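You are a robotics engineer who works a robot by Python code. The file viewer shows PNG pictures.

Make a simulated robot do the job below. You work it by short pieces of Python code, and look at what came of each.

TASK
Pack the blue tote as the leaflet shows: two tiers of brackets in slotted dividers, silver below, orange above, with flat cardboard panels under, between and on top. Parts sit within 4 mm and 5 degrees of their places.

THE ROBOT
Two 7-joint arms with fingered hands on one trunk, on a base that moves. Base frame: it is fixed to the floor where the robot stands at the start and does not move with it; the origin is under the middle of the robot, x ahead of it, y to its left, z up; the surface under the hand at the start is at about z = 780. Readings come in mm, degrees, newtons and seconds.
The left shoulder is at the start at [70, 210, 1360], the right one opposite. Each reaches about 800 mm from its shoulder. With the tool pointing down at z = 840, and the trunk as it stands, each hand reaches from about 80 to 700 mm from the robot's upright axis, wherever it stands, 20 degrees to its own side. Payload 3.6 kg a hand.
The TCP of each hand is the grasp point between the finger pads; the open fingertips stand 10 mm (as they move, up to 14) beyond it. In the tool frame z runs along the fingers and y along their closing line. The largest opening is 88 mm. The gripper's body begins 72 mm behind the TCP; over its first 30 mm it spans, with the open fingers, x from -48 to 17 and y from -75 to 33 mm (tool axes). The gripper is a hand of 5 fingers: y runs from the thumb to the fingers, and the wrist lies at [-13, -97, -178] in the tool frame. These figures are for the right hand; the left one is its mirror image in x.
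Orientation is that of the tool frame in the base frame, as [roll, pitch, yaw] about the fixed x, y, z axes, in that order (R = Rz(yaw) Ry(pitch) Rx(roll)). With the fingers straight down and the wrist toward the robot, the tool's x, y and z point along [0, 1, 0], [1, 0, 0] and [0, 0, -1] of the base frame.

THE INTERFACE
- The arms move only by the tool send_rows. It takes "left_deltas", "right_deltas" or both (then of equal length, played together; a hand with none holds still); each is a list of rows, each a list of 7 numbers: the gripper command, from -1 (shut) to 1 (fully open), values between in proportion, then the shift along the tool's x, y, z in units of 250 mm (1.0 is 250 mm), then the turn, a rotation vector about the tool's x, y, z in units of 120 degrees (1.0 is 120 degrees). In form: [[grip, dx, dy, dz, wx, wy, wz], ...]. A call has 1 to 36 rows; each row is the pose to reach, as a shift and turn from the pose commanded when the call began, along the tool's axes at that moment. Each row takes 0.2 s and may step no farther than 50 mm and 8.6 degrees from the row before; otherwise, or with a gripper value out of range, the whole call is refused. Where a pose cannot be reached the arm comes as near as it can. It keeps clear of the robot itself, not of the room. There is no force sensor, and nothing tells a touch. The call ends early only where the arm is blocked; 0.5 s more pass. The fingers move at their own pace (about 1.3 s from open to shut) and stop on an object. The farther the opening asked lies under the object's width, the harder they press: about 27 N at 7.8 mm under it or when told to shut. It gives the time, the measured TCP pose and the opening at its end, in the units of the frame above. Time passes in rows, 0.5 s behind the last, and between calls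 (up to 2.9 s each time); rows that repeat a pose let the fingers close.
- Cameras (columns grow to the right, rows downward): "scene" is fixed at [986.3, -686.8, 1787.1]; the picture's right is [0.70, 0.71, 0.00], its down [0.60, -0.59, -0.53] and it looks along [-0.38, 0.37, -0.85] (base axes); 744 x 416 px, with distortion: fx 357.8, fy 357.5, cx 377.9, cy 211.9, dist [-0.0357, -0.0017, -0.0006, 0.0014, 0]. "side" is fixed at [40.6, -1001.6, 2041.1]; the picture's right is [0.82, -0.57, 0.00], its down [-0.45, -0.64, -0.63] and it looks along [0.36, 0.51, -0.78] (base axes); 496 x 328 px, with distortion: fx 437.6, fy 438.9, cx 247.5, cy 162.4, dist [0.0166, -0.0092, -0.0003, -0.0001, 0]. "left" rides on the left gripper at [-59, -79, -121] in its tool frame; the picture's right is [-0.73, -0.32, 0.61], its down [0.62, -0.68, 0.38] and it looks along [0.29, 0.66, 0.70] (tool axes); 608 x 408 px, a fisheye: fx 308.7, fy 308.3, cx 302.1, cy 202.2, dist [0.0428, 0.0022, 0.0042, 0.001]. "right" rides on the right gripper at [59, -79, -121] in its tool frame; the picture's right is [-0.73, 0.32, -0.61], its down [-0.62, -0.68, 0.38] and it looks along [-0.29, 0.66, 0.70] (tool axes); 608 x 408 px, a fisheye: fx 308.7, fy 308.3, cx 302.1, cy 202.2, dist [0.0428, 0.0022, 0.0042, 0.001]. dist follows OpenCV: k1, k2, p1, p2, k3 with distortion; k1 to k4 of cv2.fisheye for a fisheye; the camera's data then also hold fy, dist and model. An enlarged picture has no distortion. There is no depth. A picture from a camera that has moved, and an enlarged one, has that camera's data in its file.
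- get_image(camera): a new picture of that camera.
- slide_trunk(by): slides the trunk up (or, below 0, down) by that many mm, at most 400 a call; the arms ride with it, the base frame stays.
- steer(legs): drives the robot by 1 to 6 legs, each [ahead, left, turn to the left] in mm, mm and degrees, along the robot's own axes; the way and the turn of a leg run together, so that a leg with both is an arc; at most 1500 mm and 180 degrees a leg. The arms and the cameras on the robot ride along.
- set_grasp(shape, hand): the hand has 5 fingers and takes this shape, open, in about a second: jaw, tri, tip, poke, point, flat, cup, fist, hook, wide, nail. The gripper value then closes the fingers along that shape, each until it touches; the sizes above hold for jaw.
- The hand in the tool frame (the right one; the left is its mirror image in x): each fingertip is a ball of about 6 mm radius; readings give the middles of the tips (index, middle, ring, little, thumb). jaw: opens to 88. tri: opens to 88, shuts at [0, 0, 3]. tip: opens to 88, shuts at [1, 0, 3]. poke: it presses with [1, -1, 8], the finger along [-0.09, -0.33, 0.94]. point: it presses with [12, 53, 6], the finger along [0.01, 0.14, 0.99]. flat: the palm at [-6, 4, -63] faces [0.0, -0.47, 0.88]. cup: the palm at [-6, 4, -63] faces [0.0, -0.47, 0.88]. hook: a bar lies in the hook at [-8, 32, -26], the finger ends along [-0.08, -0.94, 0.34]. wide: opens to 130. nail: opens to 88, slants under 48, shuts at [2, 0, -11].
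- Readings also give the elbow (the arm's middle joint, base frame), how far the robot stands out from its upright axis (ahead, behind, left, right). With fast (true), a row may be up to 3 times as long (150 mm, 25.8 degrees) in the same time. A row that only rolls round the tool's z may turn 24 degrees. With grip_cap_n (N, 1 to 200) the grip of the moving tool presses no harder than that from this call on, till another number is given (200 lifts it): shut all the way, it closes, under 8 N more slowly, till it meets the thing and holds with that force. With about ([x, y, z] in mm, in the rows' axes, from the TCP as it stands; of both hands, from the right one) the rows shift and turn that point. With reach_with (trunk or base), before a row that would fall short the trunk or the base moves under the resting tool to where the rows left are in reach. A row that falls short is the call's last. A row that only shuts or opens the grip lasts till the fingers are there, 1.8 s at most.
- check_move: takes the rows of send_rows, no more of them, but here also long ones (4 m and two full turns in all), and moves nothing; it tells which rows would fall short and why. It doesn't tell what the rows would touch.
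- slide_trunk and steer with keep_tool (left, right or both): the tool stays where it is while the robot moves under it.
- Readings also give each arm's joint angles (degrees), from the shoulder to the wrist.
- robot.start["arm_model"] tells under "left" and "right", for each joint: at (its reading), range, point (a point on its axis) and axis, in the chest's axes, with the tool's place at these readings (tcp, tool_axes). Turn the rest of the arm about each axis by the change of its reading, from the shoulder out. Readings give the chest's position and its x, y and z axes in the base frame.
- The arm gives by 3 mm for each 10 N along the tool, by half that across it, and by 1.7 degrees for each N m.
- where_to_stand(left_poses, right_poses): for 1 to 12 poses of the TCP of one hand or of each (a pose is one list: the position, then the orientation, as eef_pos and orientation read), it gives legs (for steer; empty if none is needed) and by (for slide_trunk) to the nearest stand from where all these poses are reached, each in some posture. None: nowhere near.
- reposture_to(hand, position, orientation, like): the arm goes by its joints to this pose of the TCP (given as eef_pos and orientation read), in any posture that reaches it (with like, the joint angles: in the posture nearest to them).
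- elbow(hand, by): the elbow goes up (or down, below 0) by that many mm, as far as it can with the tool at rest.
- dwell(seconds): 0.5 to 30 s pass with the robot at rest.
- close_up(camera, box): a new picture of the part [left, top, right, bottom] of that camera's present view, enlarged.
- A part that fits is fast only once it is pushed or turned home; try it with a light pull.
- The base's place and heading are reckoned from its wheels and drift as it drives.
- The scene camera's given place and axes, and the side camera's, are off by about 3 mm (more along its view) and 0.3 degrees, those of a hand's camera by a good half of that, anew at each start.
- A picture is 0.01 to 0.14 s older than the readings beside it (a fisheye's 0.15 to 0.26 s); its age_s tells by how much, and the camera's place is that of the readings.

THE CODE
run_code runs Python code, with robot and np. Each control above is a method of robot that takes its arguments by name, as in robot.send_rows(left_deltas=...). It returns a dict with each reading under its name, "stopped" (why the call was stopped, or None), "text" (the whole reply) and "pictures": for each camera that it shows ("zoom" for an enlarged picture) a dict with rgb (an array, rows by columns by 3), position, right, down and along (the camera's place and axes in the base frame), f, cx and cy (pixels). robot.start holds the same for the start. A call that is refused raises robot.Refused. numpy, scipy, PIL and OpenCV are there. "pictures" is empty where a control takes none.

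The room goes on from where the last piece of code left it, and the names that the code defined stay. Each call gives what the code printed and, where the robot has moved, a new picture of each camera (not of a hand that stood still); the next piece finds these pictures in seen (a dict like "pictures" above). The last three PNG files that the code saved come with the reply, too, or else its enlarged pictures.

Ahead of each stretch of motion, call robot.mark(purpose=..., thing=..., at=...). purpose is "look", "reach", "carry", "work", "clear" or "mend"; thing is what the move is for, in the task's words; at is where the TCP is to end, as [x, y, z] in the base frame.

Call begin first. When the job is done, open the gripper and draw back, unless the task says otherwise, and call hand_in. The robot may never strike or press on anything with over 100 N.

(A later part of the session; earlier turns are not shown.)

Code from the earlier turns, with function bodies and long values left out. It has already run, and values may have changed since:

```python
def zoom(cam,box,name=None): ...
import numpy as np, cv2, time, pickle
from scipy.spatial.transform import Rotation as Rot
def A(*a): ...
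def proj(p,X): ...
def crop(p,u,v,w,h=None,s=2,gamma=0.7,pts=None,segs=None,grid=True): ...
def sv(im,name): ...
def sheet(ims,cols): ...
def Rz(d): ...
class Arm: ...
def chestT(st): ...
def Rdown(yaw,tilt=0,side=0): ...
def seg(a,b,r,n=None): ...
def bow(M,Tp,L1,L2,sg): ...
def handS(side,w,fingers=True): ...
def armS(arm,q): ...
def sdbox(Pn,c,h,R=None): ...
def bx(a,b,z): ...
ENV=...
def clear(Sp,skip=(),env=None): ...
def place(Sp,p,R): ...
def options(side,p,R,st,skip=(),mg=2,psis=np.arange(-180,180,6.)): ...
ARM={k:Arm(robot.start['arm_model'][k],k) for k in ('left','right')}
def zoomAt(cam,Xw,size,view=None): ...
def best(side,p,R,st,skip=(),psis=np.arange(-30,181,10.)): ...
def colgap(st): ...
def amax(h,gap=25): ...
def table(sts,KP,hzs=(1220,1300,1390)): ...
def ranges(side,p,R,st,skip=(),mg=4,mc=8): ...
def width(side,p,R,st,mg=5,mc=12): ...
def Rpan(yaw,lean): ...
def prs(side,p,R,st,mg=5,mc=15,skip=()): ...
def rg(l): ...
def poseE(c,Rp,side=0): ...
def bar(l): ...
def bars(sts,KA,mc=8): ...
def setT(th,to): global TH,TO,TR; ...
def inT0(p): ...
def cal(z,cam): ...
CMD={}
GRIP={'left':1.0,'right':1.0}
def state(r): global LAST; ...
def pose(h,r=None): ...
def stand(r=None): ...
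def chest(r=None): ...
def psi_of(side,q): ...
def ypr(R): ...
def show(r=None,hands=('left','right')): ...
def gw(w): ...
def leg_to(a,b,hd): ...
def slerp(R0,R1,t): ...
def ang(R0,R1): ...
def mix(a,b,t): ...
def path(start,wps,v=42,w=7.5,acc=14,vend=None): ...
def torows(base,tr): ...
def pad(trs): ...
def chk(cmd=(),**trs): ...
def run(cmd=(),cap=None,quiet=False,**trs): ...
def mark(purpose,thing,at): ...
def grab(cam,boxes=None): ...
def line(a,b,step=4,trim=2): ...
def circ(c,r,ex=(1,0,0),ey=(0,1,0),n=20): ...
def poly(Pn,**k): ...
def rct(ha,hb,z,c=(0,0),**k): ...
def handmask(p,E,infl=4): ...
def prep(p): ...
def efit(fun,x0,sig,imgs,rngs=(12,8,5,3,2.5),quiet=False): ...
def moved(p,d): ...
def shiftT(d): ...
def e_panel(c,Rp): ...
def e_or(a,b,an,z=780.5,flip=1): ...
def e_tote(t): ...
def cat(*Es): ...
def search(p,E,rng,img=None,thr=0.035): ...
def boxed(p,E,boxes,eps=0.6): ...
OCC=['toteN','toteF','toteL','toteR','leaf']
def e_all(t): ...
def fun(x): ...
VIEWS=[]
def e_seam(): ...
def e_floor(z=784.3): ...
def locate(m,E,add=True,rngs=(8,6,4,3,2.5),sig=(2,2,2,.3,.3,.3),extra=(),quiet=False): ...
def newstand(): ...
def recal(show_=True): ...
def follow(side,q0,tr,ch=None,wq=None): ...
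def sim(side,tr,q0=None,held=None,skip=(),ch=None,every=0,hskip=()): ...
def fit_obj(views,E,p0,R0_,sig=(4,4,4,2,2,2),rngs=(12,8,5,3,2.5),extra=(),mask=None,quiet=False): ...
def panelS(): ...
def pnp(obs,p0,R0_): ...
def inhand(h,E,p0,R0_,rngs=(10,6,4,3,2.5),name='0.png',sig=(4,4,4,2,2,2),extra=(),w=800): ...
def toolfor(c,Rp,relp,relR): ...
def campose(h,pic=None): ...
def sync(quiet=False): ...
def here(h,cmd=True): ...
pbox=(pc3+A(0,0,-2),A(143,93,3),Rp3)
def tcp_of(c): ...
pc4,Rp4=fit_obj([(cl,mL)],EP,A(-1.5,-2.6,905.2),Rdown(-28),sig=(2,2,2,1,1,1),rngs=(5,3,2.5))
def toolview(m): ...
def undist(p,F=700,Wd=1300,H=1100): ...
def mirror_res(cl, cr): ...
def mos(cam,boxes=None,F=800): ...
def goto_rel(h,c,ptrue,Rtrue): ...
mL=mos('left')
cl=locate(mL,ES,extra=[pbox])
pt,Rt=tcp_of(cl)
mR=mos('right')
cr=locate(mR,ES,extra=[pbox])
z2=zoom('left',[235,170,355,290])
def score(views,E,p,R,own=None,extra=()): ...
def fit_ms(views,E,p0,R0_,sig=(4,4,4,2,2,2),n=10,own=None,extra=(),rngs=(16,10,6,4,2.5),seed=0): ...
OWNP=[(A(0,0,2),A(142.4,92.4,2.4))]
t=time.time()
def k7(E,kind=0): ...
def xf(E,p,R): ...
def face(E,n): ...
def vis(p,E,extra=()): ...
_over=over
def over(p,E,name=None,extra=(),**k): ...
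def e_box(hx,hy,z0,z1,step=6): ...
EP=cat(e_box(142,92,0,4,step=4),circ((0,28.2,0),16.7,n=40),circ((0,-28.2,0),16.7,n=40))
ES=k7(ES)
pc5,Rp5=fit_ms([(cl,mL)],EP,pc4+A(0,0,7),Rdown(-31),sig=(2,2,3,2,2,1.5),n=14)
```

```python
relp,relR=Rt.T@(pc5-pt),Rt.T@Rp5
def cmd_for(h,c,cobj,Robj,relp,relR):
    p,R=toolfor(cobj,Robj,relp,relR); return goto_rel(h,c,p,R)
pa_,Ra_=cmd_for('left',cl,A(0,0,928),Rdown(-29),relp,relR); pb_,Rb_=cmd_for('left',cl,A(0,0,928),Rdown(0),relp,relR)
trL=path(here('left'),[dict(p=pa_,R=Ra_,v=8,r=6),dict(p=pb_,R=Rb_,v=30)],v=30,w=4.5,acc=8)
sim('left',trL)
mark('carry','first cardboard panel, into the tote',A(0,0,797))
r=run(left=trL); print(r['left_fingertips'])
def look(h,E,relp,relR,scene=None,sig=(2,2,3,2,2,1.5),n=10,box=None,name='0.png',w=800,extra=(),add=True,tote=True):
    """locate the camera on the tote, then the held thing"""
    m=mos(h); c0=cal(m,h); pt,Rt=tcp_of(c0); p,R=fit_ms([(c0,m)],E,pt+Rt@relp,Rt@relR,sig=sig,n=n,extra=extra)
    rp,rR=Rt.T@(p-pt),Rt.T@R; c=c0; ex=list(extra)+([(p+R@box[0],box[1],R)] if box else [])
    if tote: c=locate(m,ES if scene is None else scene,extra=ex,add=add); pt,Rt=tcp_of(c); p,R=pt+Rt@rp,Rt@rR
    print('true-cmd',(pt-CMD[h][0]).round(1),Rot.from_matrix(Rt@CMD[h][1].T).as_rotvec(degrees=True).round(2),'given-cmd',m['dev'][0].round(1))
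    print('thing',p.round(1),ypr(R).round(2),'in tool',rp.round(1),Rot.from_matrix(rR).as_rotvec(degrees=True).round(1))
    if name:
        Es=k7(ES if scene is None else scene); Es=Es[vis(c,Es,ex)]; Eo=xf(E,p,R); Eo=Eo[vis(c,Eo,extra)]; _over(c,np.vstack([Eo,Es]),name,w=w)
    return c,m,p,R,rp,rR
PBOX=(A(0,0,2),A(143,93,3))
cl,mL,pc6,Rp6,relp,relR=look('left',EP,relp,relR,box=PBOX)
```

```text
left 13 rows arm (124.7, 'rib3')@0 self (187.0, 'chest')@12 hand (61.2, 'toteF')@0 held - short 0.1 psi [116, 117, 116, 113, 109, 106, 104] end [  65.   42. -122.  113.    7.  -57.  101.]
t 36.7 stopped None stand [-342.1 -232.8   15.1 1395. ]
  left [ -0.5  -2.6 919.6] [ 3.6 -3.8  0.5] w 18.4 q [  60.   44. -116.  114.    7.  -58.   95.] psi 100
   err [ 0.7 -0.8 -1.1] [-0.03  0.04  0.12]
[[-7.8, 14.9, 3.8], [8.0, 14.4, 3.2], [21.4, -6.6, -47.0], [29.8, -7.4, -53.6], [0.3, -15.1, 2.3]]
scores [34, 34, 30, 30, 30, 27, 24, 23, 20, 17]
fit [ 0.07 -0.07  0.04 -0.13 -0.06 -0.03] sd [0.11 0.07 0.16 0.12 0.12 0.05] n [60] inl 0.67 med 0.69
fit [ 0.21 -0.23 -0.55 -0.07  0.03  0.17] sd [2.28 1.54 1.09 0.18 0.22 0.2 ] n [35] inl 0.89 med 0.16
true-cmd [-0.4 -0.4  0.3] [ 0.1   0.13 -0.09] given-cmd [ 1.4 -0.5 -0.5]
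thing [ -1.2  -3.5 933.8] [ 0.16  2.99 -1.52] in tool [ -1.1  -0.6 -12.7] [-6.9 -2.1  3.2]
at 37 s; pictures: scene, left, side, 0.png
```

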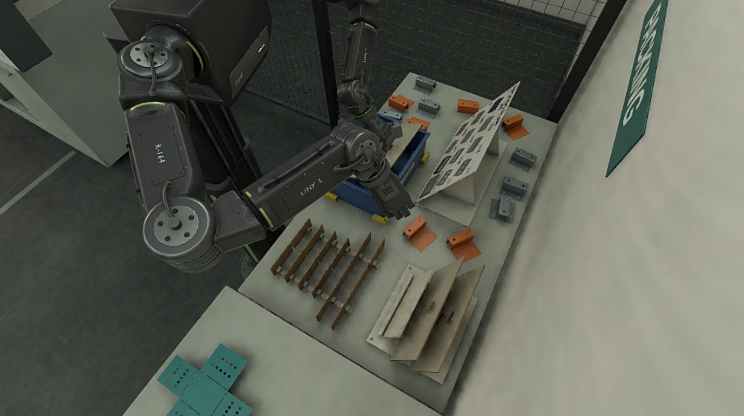

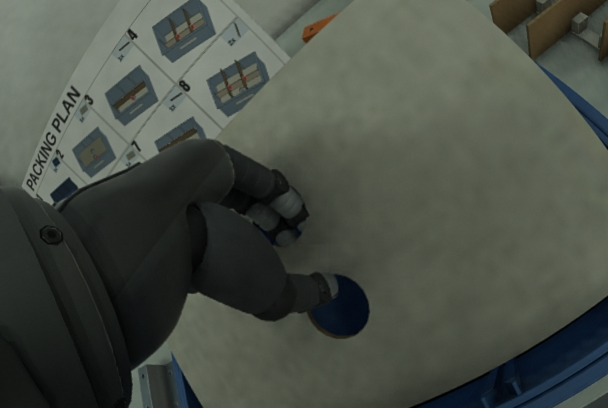

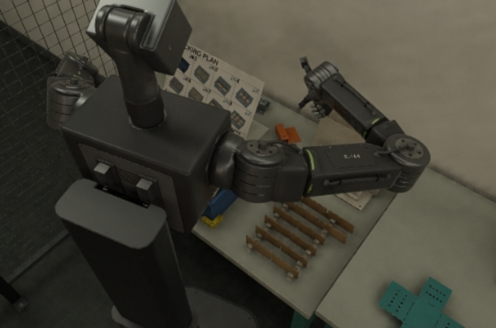

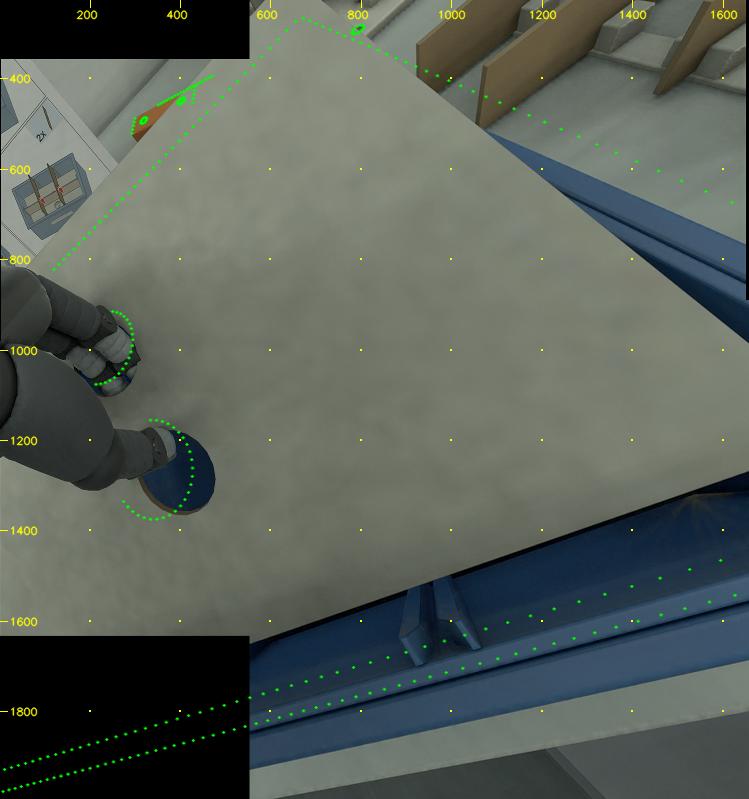

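```python
VIEWS.pop()
cl=cal(mL,'left'); pt,Rt=tcp_of(cl)
mR=mos('right'); cr=locate(mR,ES,add=False)
pc6,Rp6=fit_ms([(cl,mL)],EP,A(0,-1,925),Rdown(0,25),sig=(2,2,3,5,2,1.5),n=20); print(pc6,ypr(Rp6))
print('panel in tool',Rt.T@(pc6-pt),Rot.from_matrix(Rt.T@Rp6).as_rotvec(degrees=True))
print([Rp6.T@(pt+Rt@A(*t)-pc6) for t in LAST['left_fingertips']]); print([(pc6+Rp6@A(x,y,4)).round(1) for x in (-142,142) for y in (-92,92)])
sv(sheet([over(cl,xf(EP,pc6,Rp6),w=700),over(cr,xf(EP,pc6,Rp6),w=900,mg=150)],2),'0.png')
```

```text
fit [ 0.85  0.26  0.01  0.04  0.03 -0.21] sd [0.33 0.41 0.27 0.04 0.04 0.03] n [267] inl 0.84 med 0.23
scores [93, 93, 93, 82, 81, 66, 59, 54, 53, 49, 42, 42, 41, 39, 37, 36, 30, 28, 27, 27]
fit [ 0.02 -0.    0.    0.   -0.01 -0.  ] sd [0.06 0.08 0.1  0.06 0.07 0.03] n [110] inl 0.91 med 0.27
[ -2.05  -0.27 921.7 ] [ 1.14 21.95 -2.96]
panel in tool [ 1.61 -0.86 -0.87] [-25.66  -3.8    2.83]
[array([-8.15, 12.48, 11.7 ]), array([ 7.54, 11.76,  9.76]), array([ 16.92,  14.21, -45.44]), array([ 24.89,  16.07, -52.35]), array([ -2.02, -14.15,  -3.19])]
[array([ -85.8, -144. ,  890.4]), array([  84.8, -140.6,  959.2]), array([-86. , 139.7, 876.8]), array([ 84.7, 143.1, 945.6])]
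at 37 s; pictures: 0.png
```

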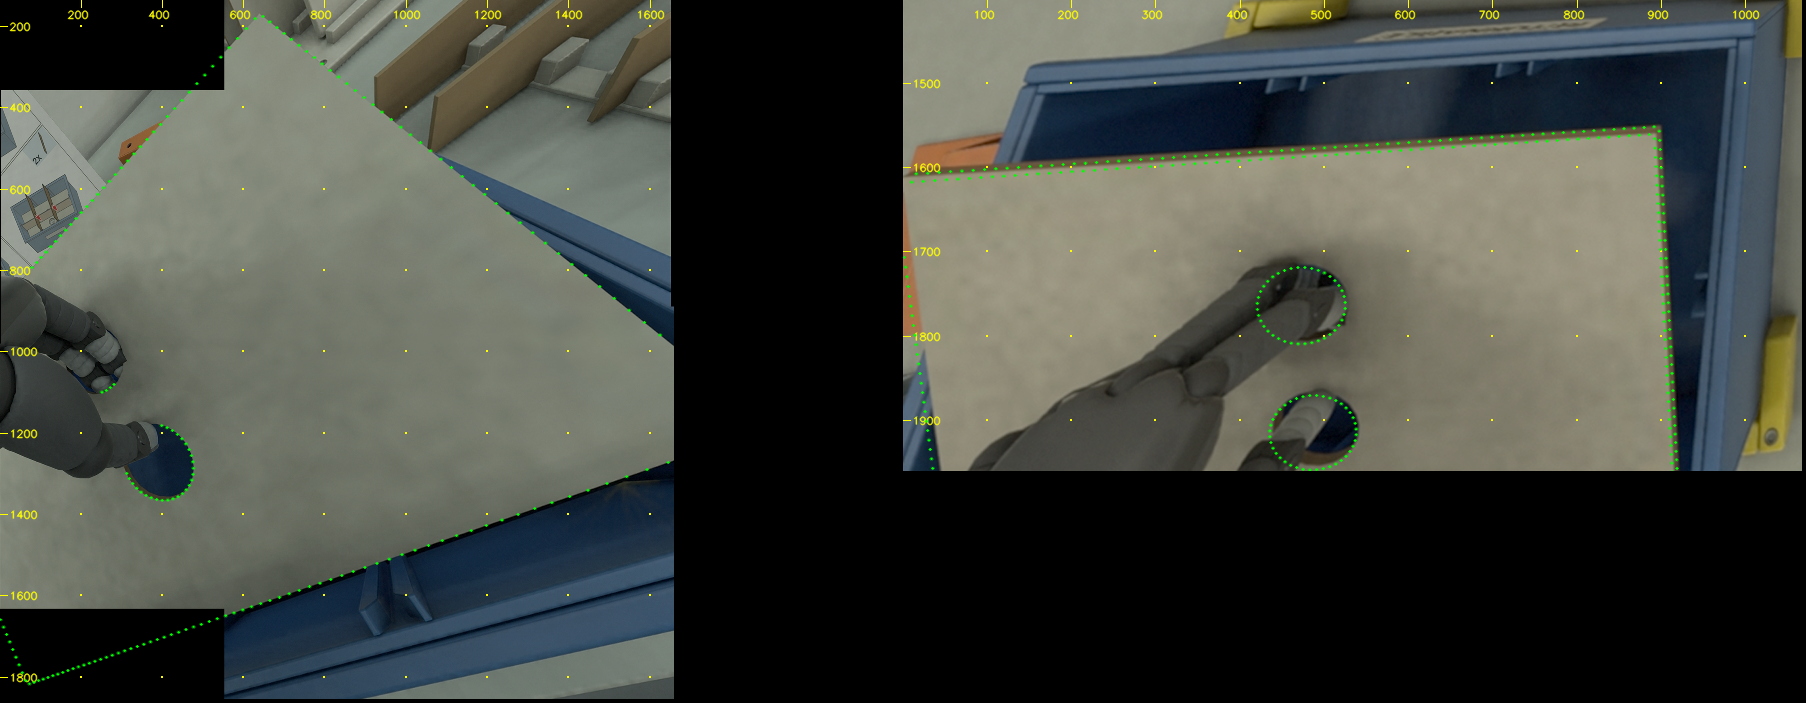

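```python
relp,relR=Rt.T@(pc6-pt),Rt.T@Rp6
pa_,Ra_=cmd_for('left',cl,A(-2,0,905),Rdown(0,22),relp,relR)
pb_,Rb_=cmd_for('left',cl,A(-5.5,0,824),Rdown(0,22),relp,relR); print(pa_,ypr(Ra_),pb_)
pe_=A(-0.8,pb_[1],799.5)
trL=path(here('left'),[dict(p=pa_,R=Ra_,v=12,r=8),dict(p=pb_,v=24,r=8),dict(p=pe_,v=10)],acc=10)
sim('left',trL,every=3)
trL+=[(pe_,Ra_,gw(24)),(pe_,Ra_,gw(29)),(pe_,Ra_,gw(35))]
chk(left=trL)
r=run(left=trL); print(r['left_fingertips'])
mL=mos('left'); cl=locate(mL,ES,add=False)
pc7,Rp7=fit_ms([(cl,mL)],EP,A(0,0,788.3),Rdown(0),sig=(2,2,1,1,.5,1),n=10); print(pc7,ypr(Rp7)); over(cl,xf(EP,pc7,Rp7),'0.png');
```

```text
[ -1.1   -1.5  903.99] [ 3.58 -3.57  3.27] [ -4.6   -1.5  822.99]
left 8 rows arm (23.0, 'toteN')@7 self (163.3, 'chest')@7 hand (8.8, 'table')@7 held - short 0.0 psi [99, 99, 99, 100, 100, 100, 100, 100] end [  47.   31. -116.   86.   -3.  -48.  103.]
    0 [ -1.  -2. 912.] ((135.5, 'toteN'), (189.7, 'chest'), (64.6, 'toteF'), (999, '')) [  59.   42. -116.  111.    7.  -59.   95.]
    3 [ -3.  -2. 852.] ((75.8, 'toteN'), (179.6, 'chest'), (53.5, 'toteN'), (999, '')) [  53.   37. -117.   99.    1.  -55.   99.]
    6 [ -2.  -2. 806.] ((29.4, 'toteN'), (165.7, 'chest'), (15.1, 'table'), (999, '')) [  48.   32. -117.   88.   -2.  -49.  102.]
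check(11 rows): every row is in reach
t 40.6 stopped None stand [-342.1 -232.8   15.  1395.9]
  left [ -0.2  -2.2 798.1] [ 3.6 -3.5  2.9] w 32.0 q [  47.   32. -116.   86.   -4.  -48.  103.] psi 101
   err [ 0.6 -0.7 -1.4] [-0.36 -0.1   0.04]
[[-7.9, 24.5, 4.4], [6.7, 24.0, 3.6], [21.4, -6.6, -47.0], [29.9, -7.4, -52.5], [0.8, -24.6, 3.1]]
<string>:56: RuntimeWarning: Mean of empty slice.
numpy/_core/_methods.py:144: RuntimeWarning: invalid value encountered in scalar divide
  ret = ret.dtype.type(ret / rcount)
numpy/_core/fromnumeric.py:3860: RuntimeWarning: Mean of empty slice.
  return _methods._mean(a, axis=axis, dtype=dtype,
fit [0. 0. 0. 0. 0. 0.] sd [2.86 2.86 2.86 0.43 0.43 0.43] n [0] inl nan med nan
scores [132, 132, 132, 132, 132, 97, 94, 91, 72, 64]
fit [ 0.    0.   -0.01  0.    0.    0.  ] sd [0.05 0.03 0.09 0.04 0.06 0.02] n [148] inl 0.91 med 0.14
[ -2.18  -0.16 789.3 ] [ 0.07 -0.06  0.22]
at 41 s; pictures: scene, left, side, 0.png
```

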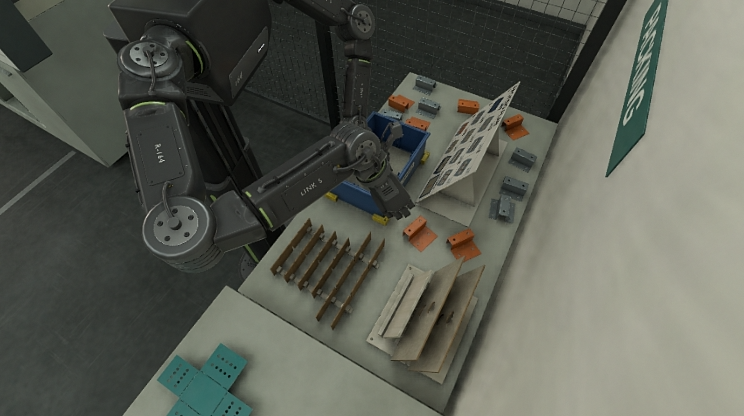

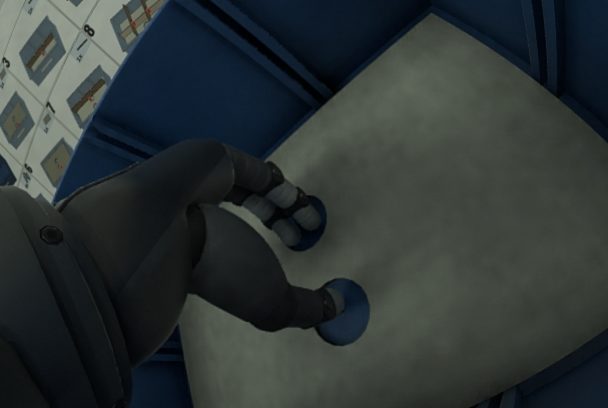

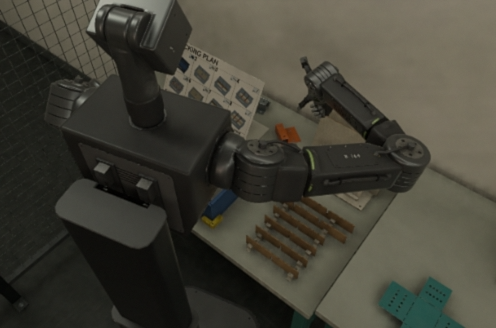

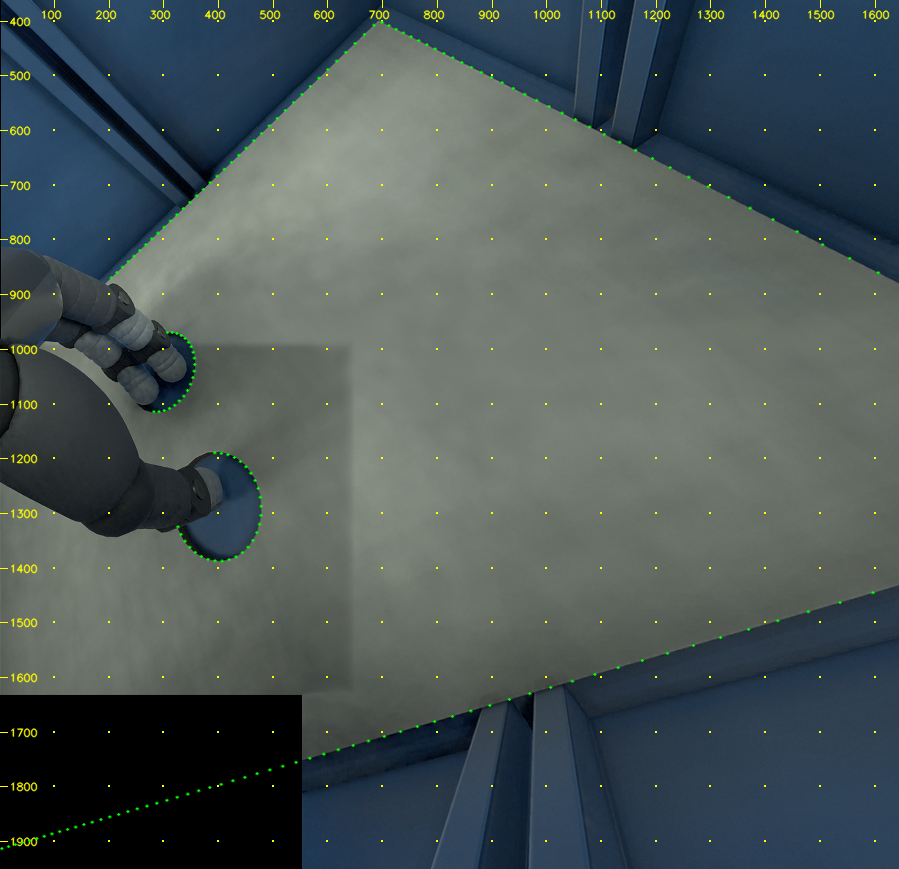

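```python
ENV['floor']=bx((-100,100),(-150,150),(780,788.3))
s0=tuple(np.round(stand(),0))
KA=[('div5 %d'%sd,'right',A(102,-385,821),Rdown(0,0,sd)) for sd in (0,15)]+[('up %d'%sd,'right',A(0,0,950),Rdown(0,0,sd)) for sd in (0,10,15)]+[('mid %d'%sd,'right',A(30,-200,950),Rdown(0,0,sd)) for sd in (0,15)]+[('in %d'%sd,'right',A(0,0,827),Rdown(0,0,sd)) for sd in (0,10,15)]
bars([s0],KA)
for sd in (0,15):
    Rg=Rdown(0,0,sd); pg=A(102,-385,821)
    tr1=path(here('right'),[dict(p=pg+A(0,0,40),R=Rg,g=gw(22),r=20),dict(p=pg,v=15)]); q=sim('right',tr1,skip=('div5',))
    tr2=path(tr1[-1],[dict(p=pg+A(0,0,135),r=80),dict(p=A(0,0,955),r=10),dict(p=A(0,0,827))]); q=sim('right',tr2,q0=q,skip=('div5',)); chk(right=tr1+tr2)
```

```text
(np.float64(-342.0), np.float64(-233.0), np.float64(15.0), np.float64(1396.0))
div5 0  .################..     
div5 15 .#################.     
up 0    ...................     
up 10   ..#...........#....     
up 15   .###.........###...     
mid 0   ..#................     
mid 15  ..########....#....     
in 0    ........###........     
in 10   ..############.....     
in 15   ..############.....     
right 12 rows arm (109.5, 'div3')@11 self (199.6, 'chest')@11 hand (10.0, 'div6')@11 held - short 0.1 psi [84, 87, 92, 97, 103, 105] end [  37.   49. -100.   92.   -8.  -53.  115.]
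right 18 rows arm (44.8, 'toteN')@17 self (23.5, 'chest')@17 hand (18.1, 'div6')@0 held - short 0.1 psi [105, 98, 109, 111, 106, 100] end [  46.  -23. -128.   44.   30.  -67.  124.]
check(30 rows): right hand would fall short: row 26, 27, 28, 29, 30 (row 26: the arm would meet the other arm; short by 30.0 mm and 0.0 degrees; the last pose is in reach with the trunk moved by -150.0 mm; with reach_with the robot looks for a place from which the rows are in reach)
right 12 rows arm (98.8, 'div3')@11 self (209.2, 'chest')@11 hand (8.3, 'div6')@11 held - short 0.1 psi [84, 88, 94, 100, 108, 109] end [ 28.  54. -90.  90. -21. -35. 128.]
right 18 rows arm (33.2, 'toteN')@17 self (30.6, 'chest')@17 hand (16.3, 'div6')@0 held - short 0.1 psi [109, 104, 80, 34, 16, 15] end [ 15.  -9. -68.  58. -30. -58. 103.]
check(30 rows): right hand would fall short: row 26, 27, 28, 29, 30 (row 26: the arm would meet the other arm; short by 28.0 mm and 0.0 degrees; the last pose is in reach with the trunk moved by -150.0 mm; with reach_with the robot looks for a place from which the rows are in reach)
at 41 s; pictures: scene, side
```

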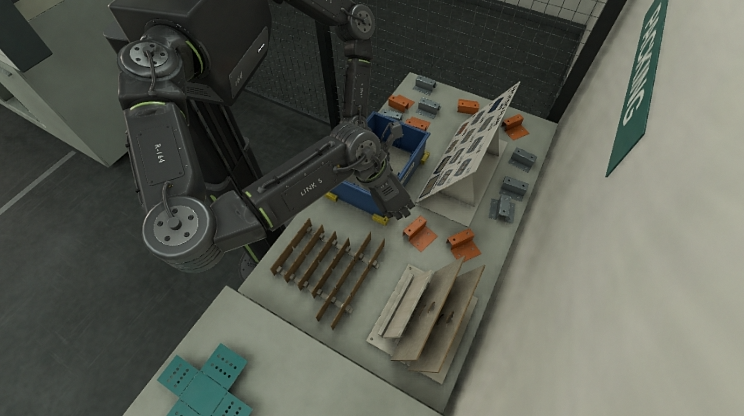

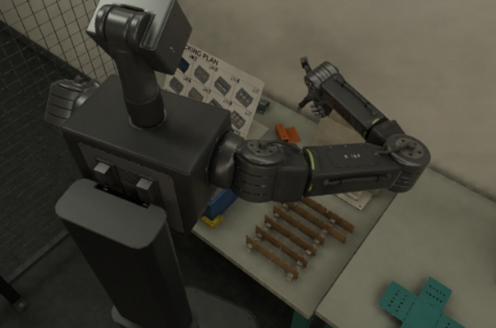

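```python
def bar2(side,p,R,st,mg=3,mc=8,skip=()):
    o=options(side,p,R,st,skip,mg=mg,psis=np.arange(-30,181,10.)); ok=[x for x in o if min(x[2][0],x[3])>mc]
    a={int(x[0]) for x in ok if x[1][5]<0}; b={int(x[0]) for x in ok if x[1][5]>=0}
    return ''.join('@' if p in a and p in b else '#' if p in a else 'o' if p in b else '.' for p in range(-30,181,10))
def bars(sts,KA,mc=8):
    print(' '*12+''.join('%-24s'%str(tuple(int(v) for v in s)).replace(' ','') for s in sts))
    for n,side,p,R in KA: print('%-12s'%(side[0]+' '+n)+''.join('%-24s'%bar2(side,p,R,s,mc=mc) for s in sts))
KA=[('div5','right',A(102,-385,821),Rdown(0)),('div1','right',A(-90,-420,821),Rdown(0)),('div4','right',A(54,-420,821),Rdown(0)),('up','right',A(0,0,950),Rdown(0)),('up10','right',A(0,0,950),Rdown(0,0,10)),('in','right',A(0,0,827),Rdown(0)),
('shupL','right',A(35,50,950),Rdown(90)),('shL','right',A(35,50,827),Rdown(90)),('shR','right',A(35,-50,827),Rdown(90)),
('sA','right',A(-90,264,808),Rdown(100)),('sB','right',A(14,393,808),Rdown(91)),('sC','right',A(-59,515,808),Rdown(88)),('NL','right',A(-50,100,816),Rdown(90)),('FL','right',A(50,100,816),Rdown(90)),
('sB','left',A(14,393,808),Rdown(-89)),('sC','left',A(-59,515,808),Rdown(88)),('FL','left',A(50,100,816),Rdown(90)),('FLup','left',A(50,100,945),Rdown(90)),('NL','left',A(-50,100,816),Rdown(90)),('NM','left',A(-50,0,816),Rdown(-90)),('NR','left',A(-50,-100,816),Rdown(-90))]
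bars([(-380,-120,0,1395),(-370,0,0,1395),(-370,60,0,1395),(-350,100,10,1395),(-350,100,10,1330),(-330,0,-15,1395)],KA)
```

```text
(-380,-120,0,1395)      (-370,0,0,1395)         (-370,60,0,1395)        (-350,100,10,1395)      (-350,100,10,1330)      (-330,0,-15,1395)       
r div5      ##################....  ##@@@@@@###@@@##@@@...  #@@@@@@@@@@@##@#@oo@..  #@@@@@@@@@@@@@@o@@@@@.  #@@@@@@@@@@@@##@@oo...  ##@@@@@@##@@@@###@....  
r div1      .....@@@#####@@@@@@...  @@@@@@@@@@@@#@#@@@@@@.  @@@@@@@@@@@@@@@@@@@@o.  ..@@@@@@@@@@@@@@o@@@oo  .....@@@@@@@@@@......o  .@@@@@@@@@@####@@@@...  
r div4      ##################....  #@@@@@@@@@##@@##@@@...  #@@@@@@@@@@@@@@oooo@..  #@@@@@@@@@@@@@@o@@@@@@  #@@@@@@@@@@@@@@@o@@@..  #@@@@@@@@##@@@##@@....  
r up        .@@...........@@......  ..@@..........@@......  ..@@##........#@......  ..######..............  ..#...................  ..@@..........@@......  
r up10      .@@@@#.....#@@@@......  ..@#############......  ..##############......  ...############.......  ...############.......  ..@#############......  
r in        ..@@@@######@@........  .@@@@@@########.......  .@@@@@@########.......  ..@@@@@@@@######......  ..@@@@@######.........  .@@@@@########........  
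r shupL     ....@@@@@@@@@@@@@.....  .....@@@@@@@@@@@@.....  ......@@@@@@@@@@@.....  ......@@@@@@@@@##.....  ........@@@@@@@#......  .....@@@@@@@@@@@@.....  
r shL       ......@@@@@@@@........  .@@@@@@@@@@@@@@o......  .@@@@@@@@@@@@@@@o.....  ...@@@@@@@@@@@@@o.....  .....@@@@@@@@@@@@.....  ..@@@@@@@@@@@@@o......  
r shR       ..@@@@@@@@@@@@@o......  ..@@@@@@@@@@@@@@o.....  ....@@@@@@@@@@@@o.....  ......@@@@@@@@@@o@....  .......@@@@@@@@@@.....  .@@@@@@@@@@@@@@@......  
r sA        ......................  ......................  ...@@@@@@@@@@@........  @@@@@@@@@@##@@#.......  #@@@@@@@@##@@@##......  ......................  
r sB        ......................  ......................  ......................  ......................  .......@@@@@@.........  ......................  
r sC        ......................  ......................  ......................  ......................  ......................  ......................  
r NL        ........@@@@..........  @@@@@@@@@@@@##@.......  @@@@@@@@@@@@@#@@......  .@@@@@@@@@@@###@......  ...@@@@@@@@##@##......  .@@@@@@@@@@@@@#.......  
r FL        ......................  ...@@@@@@@@@@@@o......  .@@@@@@@@@@@@@@oo.....  @@@@@@@@@@@@@@@o@.....  ....@@@@@@@@@@@#@.....  ........@@@@..........  
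l sB        ......................  ........@@@@@@@@@ooo..  ........@@@@@@@@@oo...  .......@@@@@@@@@@o....  ........@@@@@...@o....  ..........@@@@@@@@ooo@  
l sC        @@@@@@#######@@@@@@@@.  @@@@@@@########@@@@@..  @@@@@@@########@@@o...  .@@@@@@#....##@@@o....  .@@@..................  #@@@@@#############@oo  
l FL        @.............@@@.....  ..............@@......  ..............@@......  ......................  ......................  ...............o......  
l FLup      ................o.....  ................o.....  ................o.....  ......................  ......................  ......................  
l NL        @..............o......  ......................  ......................  ......................  ......................  ..............@.......  
l NM        ....@@@@@@@@@@@@@.....  @@@@@@@@@@@@@@@@......  @@@@@@@@@@@@##@@......  .@@@@@@@@@@@@@#.......  .@@@@@@@@@@##@@#......  ..@@@@@@@@@####@......  
l NR        @@@@@@@@@@@@@@@@......  @@@@@@@@@@@@##@.......  .@@@@@@@@@@@@##.......  ......................  ....@@@@@@@##.........  .@@@@@@@@#@####.......
at 41 s; pictures: none, as the robot has not moved
```

```python
KB=[k for k in KA if (k[1][0]+k[0]) in ('rdiv5','rdiv1','rup','rup10','rin','rshupL','rshR','rsA','rsB','rFL','lsC','lNM')]+[('sBup','right',A(14,300,945),Rdown(91)),('sCup','left',A(-50,300,945),Rdown(0)),('NMup','left',A(-50,0,945),Rdown(-90)),('park','left',A(60,330,960),Rdown(-30)),('park2','left',A(20,380,930),Rdown(30))]
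bars([(-380,100,5,1395),(-380,100,5,1300),(-390,80,12,1395),(-390,80,12,1300),(-400,120,10,1395),(-400,120,10,1310)],KB)
```

```text
(-380,100,5,1395)       (-380,100,5,1300)       (-390,80,12,1395)       (-390,80,12,1300)       (-400,120,10,1395)      (-400,120,10,1310)      
r div5      #@@@@@@@@@@@@@@o@@@@..  ##@@@@@@@@@####@@@....  #@@@@@@@@@@@@@@o@@@@@.  ##@@@@@@@@####@@#@....  #@@@@@@@@@@@@@@oo@@@@.  ##@@@@@@@@@@@@@@@@@...  
r div1      #@@@@@@@@@@@@@@o@@@ooo  .....@@@@@@@@@@....oo.  .@@@@@@@@@@@@@@@@@oooo  .....@@@@@@@@@......oo  #@@@@@@@@@@@@@@oo@@@@@  .....@@@@@@@@@@@......  
r up        ..#######....###......  ...............@......  ..######.......#......  ......................  ...#############......  ..............##......  
r up10      ...#############......  ...........#####......  ...#############......  ............###.......  ...#############......  ......#########.......  
r in        ..@@@@@#########......  ..##############......  ..@@@@@@########......  ..@#############......  ..##############......  ...#############......  
r shupL     .......@@@@@@@@@@.....  ........@@@@@@@@@.....  ......@@@@@@@@@@@.....  ........@@@@@@@@......  .......@@@@@@@@@@.....  ........@@@@@@@@......  
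r shR       .....@@@@@@@@@@@oo....  .......@@@@@@@@@@.....  .....@@@@@@@@@@@oo....  .......@@@@@@@@@@.....  ......@@@@@@@@@@oo....  ........@@@@@@@@@.....  
r sA        .@@@@@@@@@@@@@#.......  .@@@@@@@@@###@@@......  .@@@@@@@@@@@@#@.......  .#@@@@@@@@##@@@#......  @@@@@@@@@@@@@#@@......  .@@@@@@@@@@##@@#......  
r sB        ......................  ......................  ......................  ......................  ......................  .....@@@@@@@@@@.......  
r FL        .@@@@@@@@@@@@@@oo.....  .....@@@@@@@@@@@o.....  #@@@@@@@@@@@@@@o@.....  .....@@@@@@@@@@@o.....  #@@@@@@@@@@@@@@oo.....  .....@@@@@@@@@@@o.....  
l sC        @@@@@@@##...#@@@@o....  .@@...................  @@@@@@@######@@@@@....  .@@.............@.....  @@@@@@@.....@@@@@@....  .@@...................  
l NM        .@@@@@@@@@@@@@@.......  ..@@@@@@@@@###@@......  ..@@@@@@@@@@@@@.......  ..@@@@@@@@@@@@##......  ...@@@@@@@@@@@@.......  ..@@@@@@@@@@@@@@......  
r sBup      ...@@@@@@@@@####@.....  ......@@@@#######@....  ...@@@@@@@@######.....  ......@@@######@@#....  ..@@@@@@@@@@#####.....  ......@@@@#######@....  
l sCup      ...#######....##......  ......................  ..##########.###......  .........#.....#......  ..########....##......  ...............#......  
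l NMup      ....@@@@@@###@@@#.....  .......@@####@@@@#....  ....@@@@@@@@@###@.....  .......@@@@#####@@....  ...@@@@@@@@@@####.....  ......@@@@#######@....  
l park      ...@@@@@###.....#.....  .......###............  ...@@@@@###@@@@@#.....  .......####....@......  ..#@@@@###......#.....  ......###.............  
l park2     .##########....#......  ......................  .###############@.....  ...............@......  .@@########...#@......  .#....................
at 41 s; pictures: none, as the robot has not moved
```

```python
KC=[('sA','right',A(-90,264,808),Rdown(100)),('sAup','right',A(-70,200,940),Rdown(95)),('sB','right',A(14,393,808),Rdown(91)),('NL','right',A(-50,100,816),Rdown(90)),('NLup','right',A(-50,100,940),Rdown(90)),('FL','right',A(50,100,816),Rdown(90)),('FLup','right',A(50,100,940),Rdown(90)),
('sC','left',A(-59,515,808),Rdown(88)),('sD','left',A(432,69,808),Rdown(13,-20)),('sE','left',A(437,174,808),Rdown(-88,-5)),('sF+','left',A(427,315,808),Rdown(84,-5)),('sF-','left',A(427,315,808),Rdown(-96,-5)),
('sEup','left',A(380,174,1095),Rdown(-88,-5)),('NMup','left',A(-50,0,940),Rdown(-90)),('NM','left',A(-50,0,816),Rdown(-90)),('FM','left',A(50,0,816),Rdown(-90)),('NRup','left',A(-50,-100,940),Rdown(-90)),('NR','left',A(-50,-100,816),Rdown(-90)),('FRup','left',A(50,-100,940),Rdown(-90))]
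bars([(-155,50,-15,1300),(-155,50,-15,1395),(-155,120,-15,1300),(-155,120,-15,1395),(-140,100,0,1250),(-140,100,0,1395)],KC,mc=3)
```

```text
(-155,50,-15,1300)      (-155,50,-15,1395)      (-155,120,-15,1300)     (-155,120,-15,1395)     (-140,100,0,1250)       (-140,100,0,1395)       
r sA        ..######@.............  ..#@@@##..............  .###@@##@@##..........  #@@@@@##@##...........  ......######..........  ###########...........  
r sAup      ......................  .#######@@@@..........  ......................  ####@@#######.........  ......................  ############..........  
r sB        ......................  ......................  ......................  ......................  ..#####@@.............  ......................  
r NL        ##@@@@#######.........  @@@@@@@#####..........  @@@@@@@@####..........  @@@@@@@@####..........  ###########...........  @@@######@............  
r NLup      ......................  ###@@@#######.........  ......................  .@@@@@@######.........  ......................  ###########...........  
r FL        ..@@@@@@@##@@##.......  .@@@@@@@@@##@#........  ...@@@@@@@@#@@#.......  .@@@@@@@@@@####.......  ...@@@@@##@####.......  .@@@@@@@@#####........  
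r FLup      .......###@@@@@###....  ...@@@@@@##@@@#.......  .......@@###@@@##.....  ....@@@@@@##@@#.......  ......................  ..@@@@@@##@###........  
l sC        ###.........#.........  .###........##@@@####.  ......................  ..............@@@@@@##  ...........#..........  ...........@@@@@@###..  
l sD        ..............@@@.....  ......................  ...............@@.....  ......................  ......................  ......................  
l sE        ..............@@@o....  ......................  ..............@@oo....  ......................  ................@o....  ......................  
l sF+       ................@@....  ......................  ...............@@@....  ......................  ......................  ......................  
l sF-       ...............@@oo...  ......................  ..........@@@@@@@o....  ......................  ...........@@@@@@o....  ......................  
l sEup      ...........@@@@@@o....  ..........@@@@@@.oo...  ..........@@@@@@@.....  .........@@@@@@@......  ...........@@@@@@.....  .........@@@@@@@@.....  
l NMup      ......................  ###########...........  ......................  #############.........  ......................  #############.........  
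l NM        ###########...........  #######@@@............  ############..........  ###########...........  #############.........  ###########...........  
l FM        .@@@@@########........  .@@@@@@######@........  .##############.......  .@@@@#########........  ..##@@##@@@@####......  .@@@@@@#######........  
l NRup      ......................  ##############........  ......................  .############.........  ......................  .###########..........  
l NR        #############.........  ############..........  .############.........  .###########..........  .##.########..........  .##########...........  
l FRup      .......@@@@@@@####....  .##############.......  ......#@@@@@@@@@@.....  .######@@@@@@###......  .........o@@@@@.......  ..######@@@@@@........
at 41 s; pictures: none, as the robot has not moved
```

```python
def pre_drive(p,R,st_new):
    s=stand(); Ra,Rb=Rz(s[2]),Rz(st_new[2]); M=Ra@Rb.T
    return A(s[0],s[1],0)+M@(np.asarray(p,float)-A(st_new[0],st_new[1],0)),M@R
stB=(-395,100,10,1395)
bars([stB],[('park','left',A(0,270,990),Rdown(y)) for y in (-30,-45,-60)]+[('park','left',A(30,250,1000),Rdown(y)) for y in (-45,-60)])
pl_,Rl_=pre_drive(A(20,260,990),Rdown(-50),stB); pr_,Rr_=pre_drive(A(102,-385,900),Rdown(0),stB); print(pl_,ypr(Rl_),pr_,ypr(Rr_))
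p0=CMD['left'][0]
trL=path(here('left'),[dict(p=p0+A(0,0,25),v=15,r=10),dict(p=p0+A(3,0,130),r=40),dict(p=pl_,R=Rl_,g=gw(48))])
trR=path(here('right'),[dict(p=pr_+A(0,60,120),R=slerp(CMD['right'][1],Rr_,0.8),r=100),dict(p=pr_,R=Rr_,g=gw(24))])
sim('left',trL,skip=('floor','table')); sim('right',trR); chk(left=trL,right=trR)
mark('clear','first cardboard panel',pl_)
r=run(left=trL,right=trR,cap=200)
```

```text
(-395,100,10,1395)      
l park      ....@@##@@@....#......  
l park      .....@@@###....#......  
l park      ......@@@@@....@@.....  
l park      .....@@@###@.@@@#.....  
l park      ......@@@@@@.##@@.....  
[ 57.31 -37.07 990.  ] [-44.98   0.     0.  ] [ 195.41 -672.42  900.  ] [5.02 0.   0.  ]
left 12 rows arm (35.5, 'toteN')@0 self (167.6, 'chest')@0 hand (27.4, 'toteN')@0 held - short 0.0 psi [100, 100, 100, 105, 112, 119] end [  89.   36. -135.  107.   29.  -16.   57.]
right 14 rows arm (218.8, 'table2')@13 self (222.5, 'chest')@0 hand (91.0, 'table2')@13 held - short 0.0 psi [84, 89, 96, 104, 114, 124, 131] end [ 38.  74. -91.  68.  43.   0.  56.]
check(14 rows): every row is in reach
t 44.2 stopped None stand [-342.1 -232.8   15.1 1391.8]
  left [ 55.3 -37.4 990.7] [-44.8   0.1   0.2] w 47.6 q [  89.   37. -135.  109.   28.  -17.   57.] psi 121
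  right [ 196.6 -671.8  899. ] [5.  0.1 0.1] w 24.8 q [ 35.  75. -88.  69.  47.  -0.  50.] psi 131
   err [-2.  -0.3  0.7] [ 0.07 -0.21  0.2 ]
   err [ 1.1  0.6 -1. ] [ 0.11 -0.09 -0.  ]
at 44 s; pictures: scene, right, left, side
```

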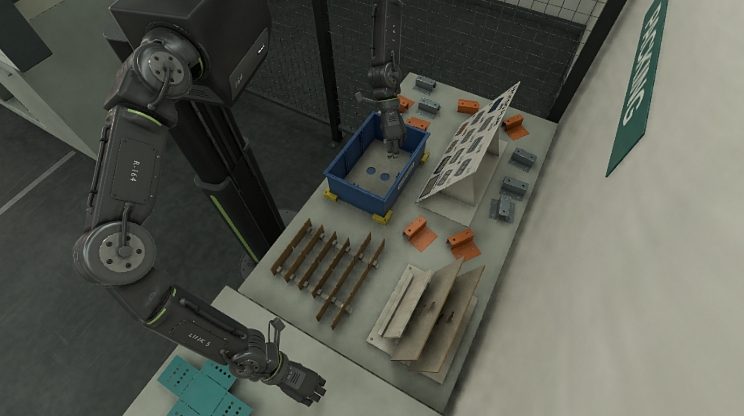

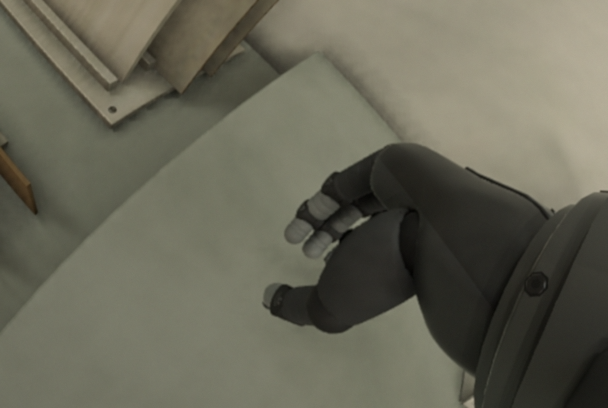

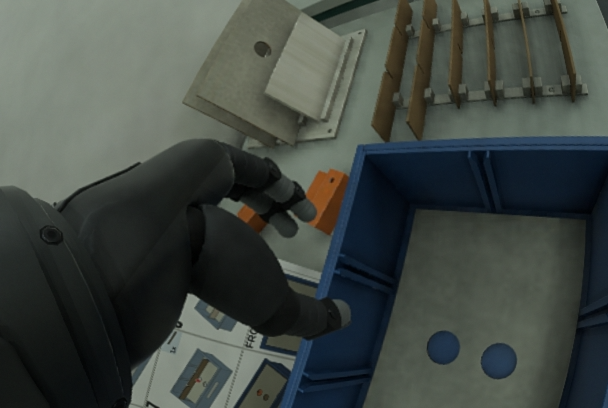

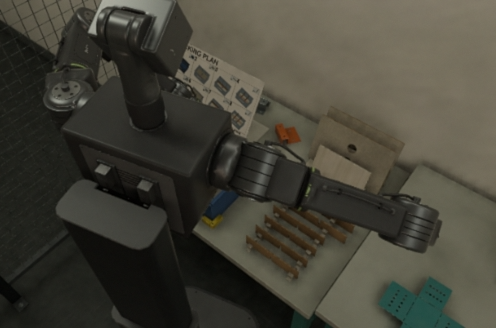

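```python
def e_div(L,step=5): 
    """top face edges of a divider along y, top at z=0"""
    return cat(line((-1.5,-L/2,0),(-1.5,L/2,0),step=step),line((1.5,-L/2,0),(1.5,L/2,0),step=step))
ERACK=cat(*[xf(e_div(198 if i<4 else 298,8),A(-90+48*i,-385,830.3),np.eye(3)) for i in range(6)])
mL=mos('left'); cl=locate(mL,ES); print(mL['dev']); recal()
pc7,Rp7=fit_ms([(cl,mL)],EP,A(-2,0,788.3),Rdown(0),sig=(1,1,.5,.3,.3,.5),n=4); print(pc7,ypr(Rp7))
over(cl,cat(ES,xf(EP,pc7,Rp7),ERACK),'0.png')
for st_ in [stB,(-395,80,10,1392),(-395,60,10,1392)]:
    ch=chestT(st_); print(st_,[clear(place(armS(ARM[h],A(*LAST[h+'_joint angles'])),*ch)) for h in ('left','right')])
```

```text
fit [ 2.09 -1.3   1.03  0.02 -0.2  -0.09] sd [0.26 0.15 0.1  0.02 0.05 0.03] n [210] inl 0.86 med 0.27
(array([-0.85, -2.16, -1.69]), array([ 0.07, -0.11,  0.05]))
L [ 1.6   0.6  -0.23 -0.27 -0.06 -0.16] R [-1.46 -0.27  0.12  0.19  0.15  0.14] dz 0.03 stand [  16.42  428.58 -136.45] sd [0.7 0.7 1. ] [0.6 0.7 1. ] 1.1
    right 1 [ 1.9  -0.5   2.45 -0.14 -0.16 -0.  ]
    left 1 [ 0.34 -0.32 -0.75  0.22 -0.09  0.18]
    right 1 [-1.15 -0.1   0.34 -0.04  0.05  0.1 ]
    left 1 [-1.37  0.32 -0.65 -0.07  0.17  0.02]
scores [218, 218, 218, 218]
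fit [-0.   -0.    0.01 -0.01  0.   -0.  ] sd [0.06 0.05 0.1  0.12 0.06 0.02] n [243] inl 0.91 med 0.19
[ -2.04  -0.77 788.21] [ 0.01 -0.16  0.03]
(-395, 100, 10, 1395) [(27.1, 'fence'), (192.3, 'div3')]
(-395, 80, 10, 1392) [(47.1, 'fence'), (189.3, 'div3')]
(-395, 60, 10, 1392) [(67.1, 'fence'), (189.3, 'div3')]
at 44 s; pictures: 0.png
```

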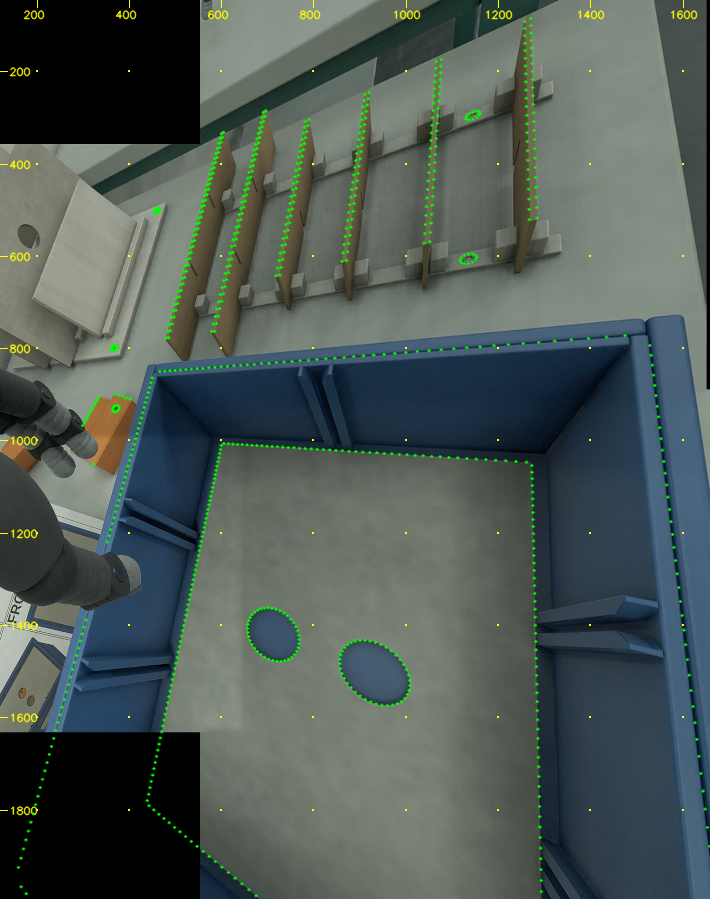

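```python
def drive(a,b,hd,legs=None,**k):
    lg=legs or [leg_to(a,b,hd)]; r=state(robot.steer(legs=lg,**k)); newstand(); sync(); print(np.round(lg,0).tolist(),r['stopped'],np.round(stand(),1)); return r
mark('reach','long divider',A(102,-385,822))
r=state(robot.set_grasp(shape='tri',hand='right')); GRIP['right']=1.0; print(r['right_width'],r['right_fingertips'])
r=drive(-395,85,10); show()
PAN=xf(EP,pc7,Rp7)
mL=mos('left'); mR=mos('right'); E1=cat(ES,ERACK)
sv(sheet([over(cal(mL,'left'),E1,w=750),over(cal(mR,'right'),E1,w=750)],2),'0.png')
```

```text
80.4 [[6.3, 48.5, 1.8], [-7.2, 48.5, 3.3], [-20.7, -4.8, -42.9], [-30.5, -6.8, -47.3], [0.5, -49.2, 1.8]]
sync left [ 18.8 238.1 989.8] [-49.76   0.18   0.06] read-cmd [ 0.4 -2.9  0.9]
sync right [ 102.7 -407.1  899. ] [0.02 0.23 0.06] read-cmd [-0.  -3.2 -2.1]
[[18.0, 323.0, -5.0]] None [-394.4   78.7   10.2 1392.4]
t 47.6 stopped None stand [-394.4   78.7   10.2 1392.4]
  left [ 19.2 235.2 990.8] [-49.7  -0.    0.1] w 47.6 q [  89.   37. -135.  108.   28.  -17.   57.] psi 121
  right [ 102.7 -410.3  896.9] [-0.1  0.1  0.3] w 81.5 q [ 36.  75. -88.  69.  47.  -0.  50.] psi 131
at 53 s; pictures: scene, right, left, side, 0.png
```

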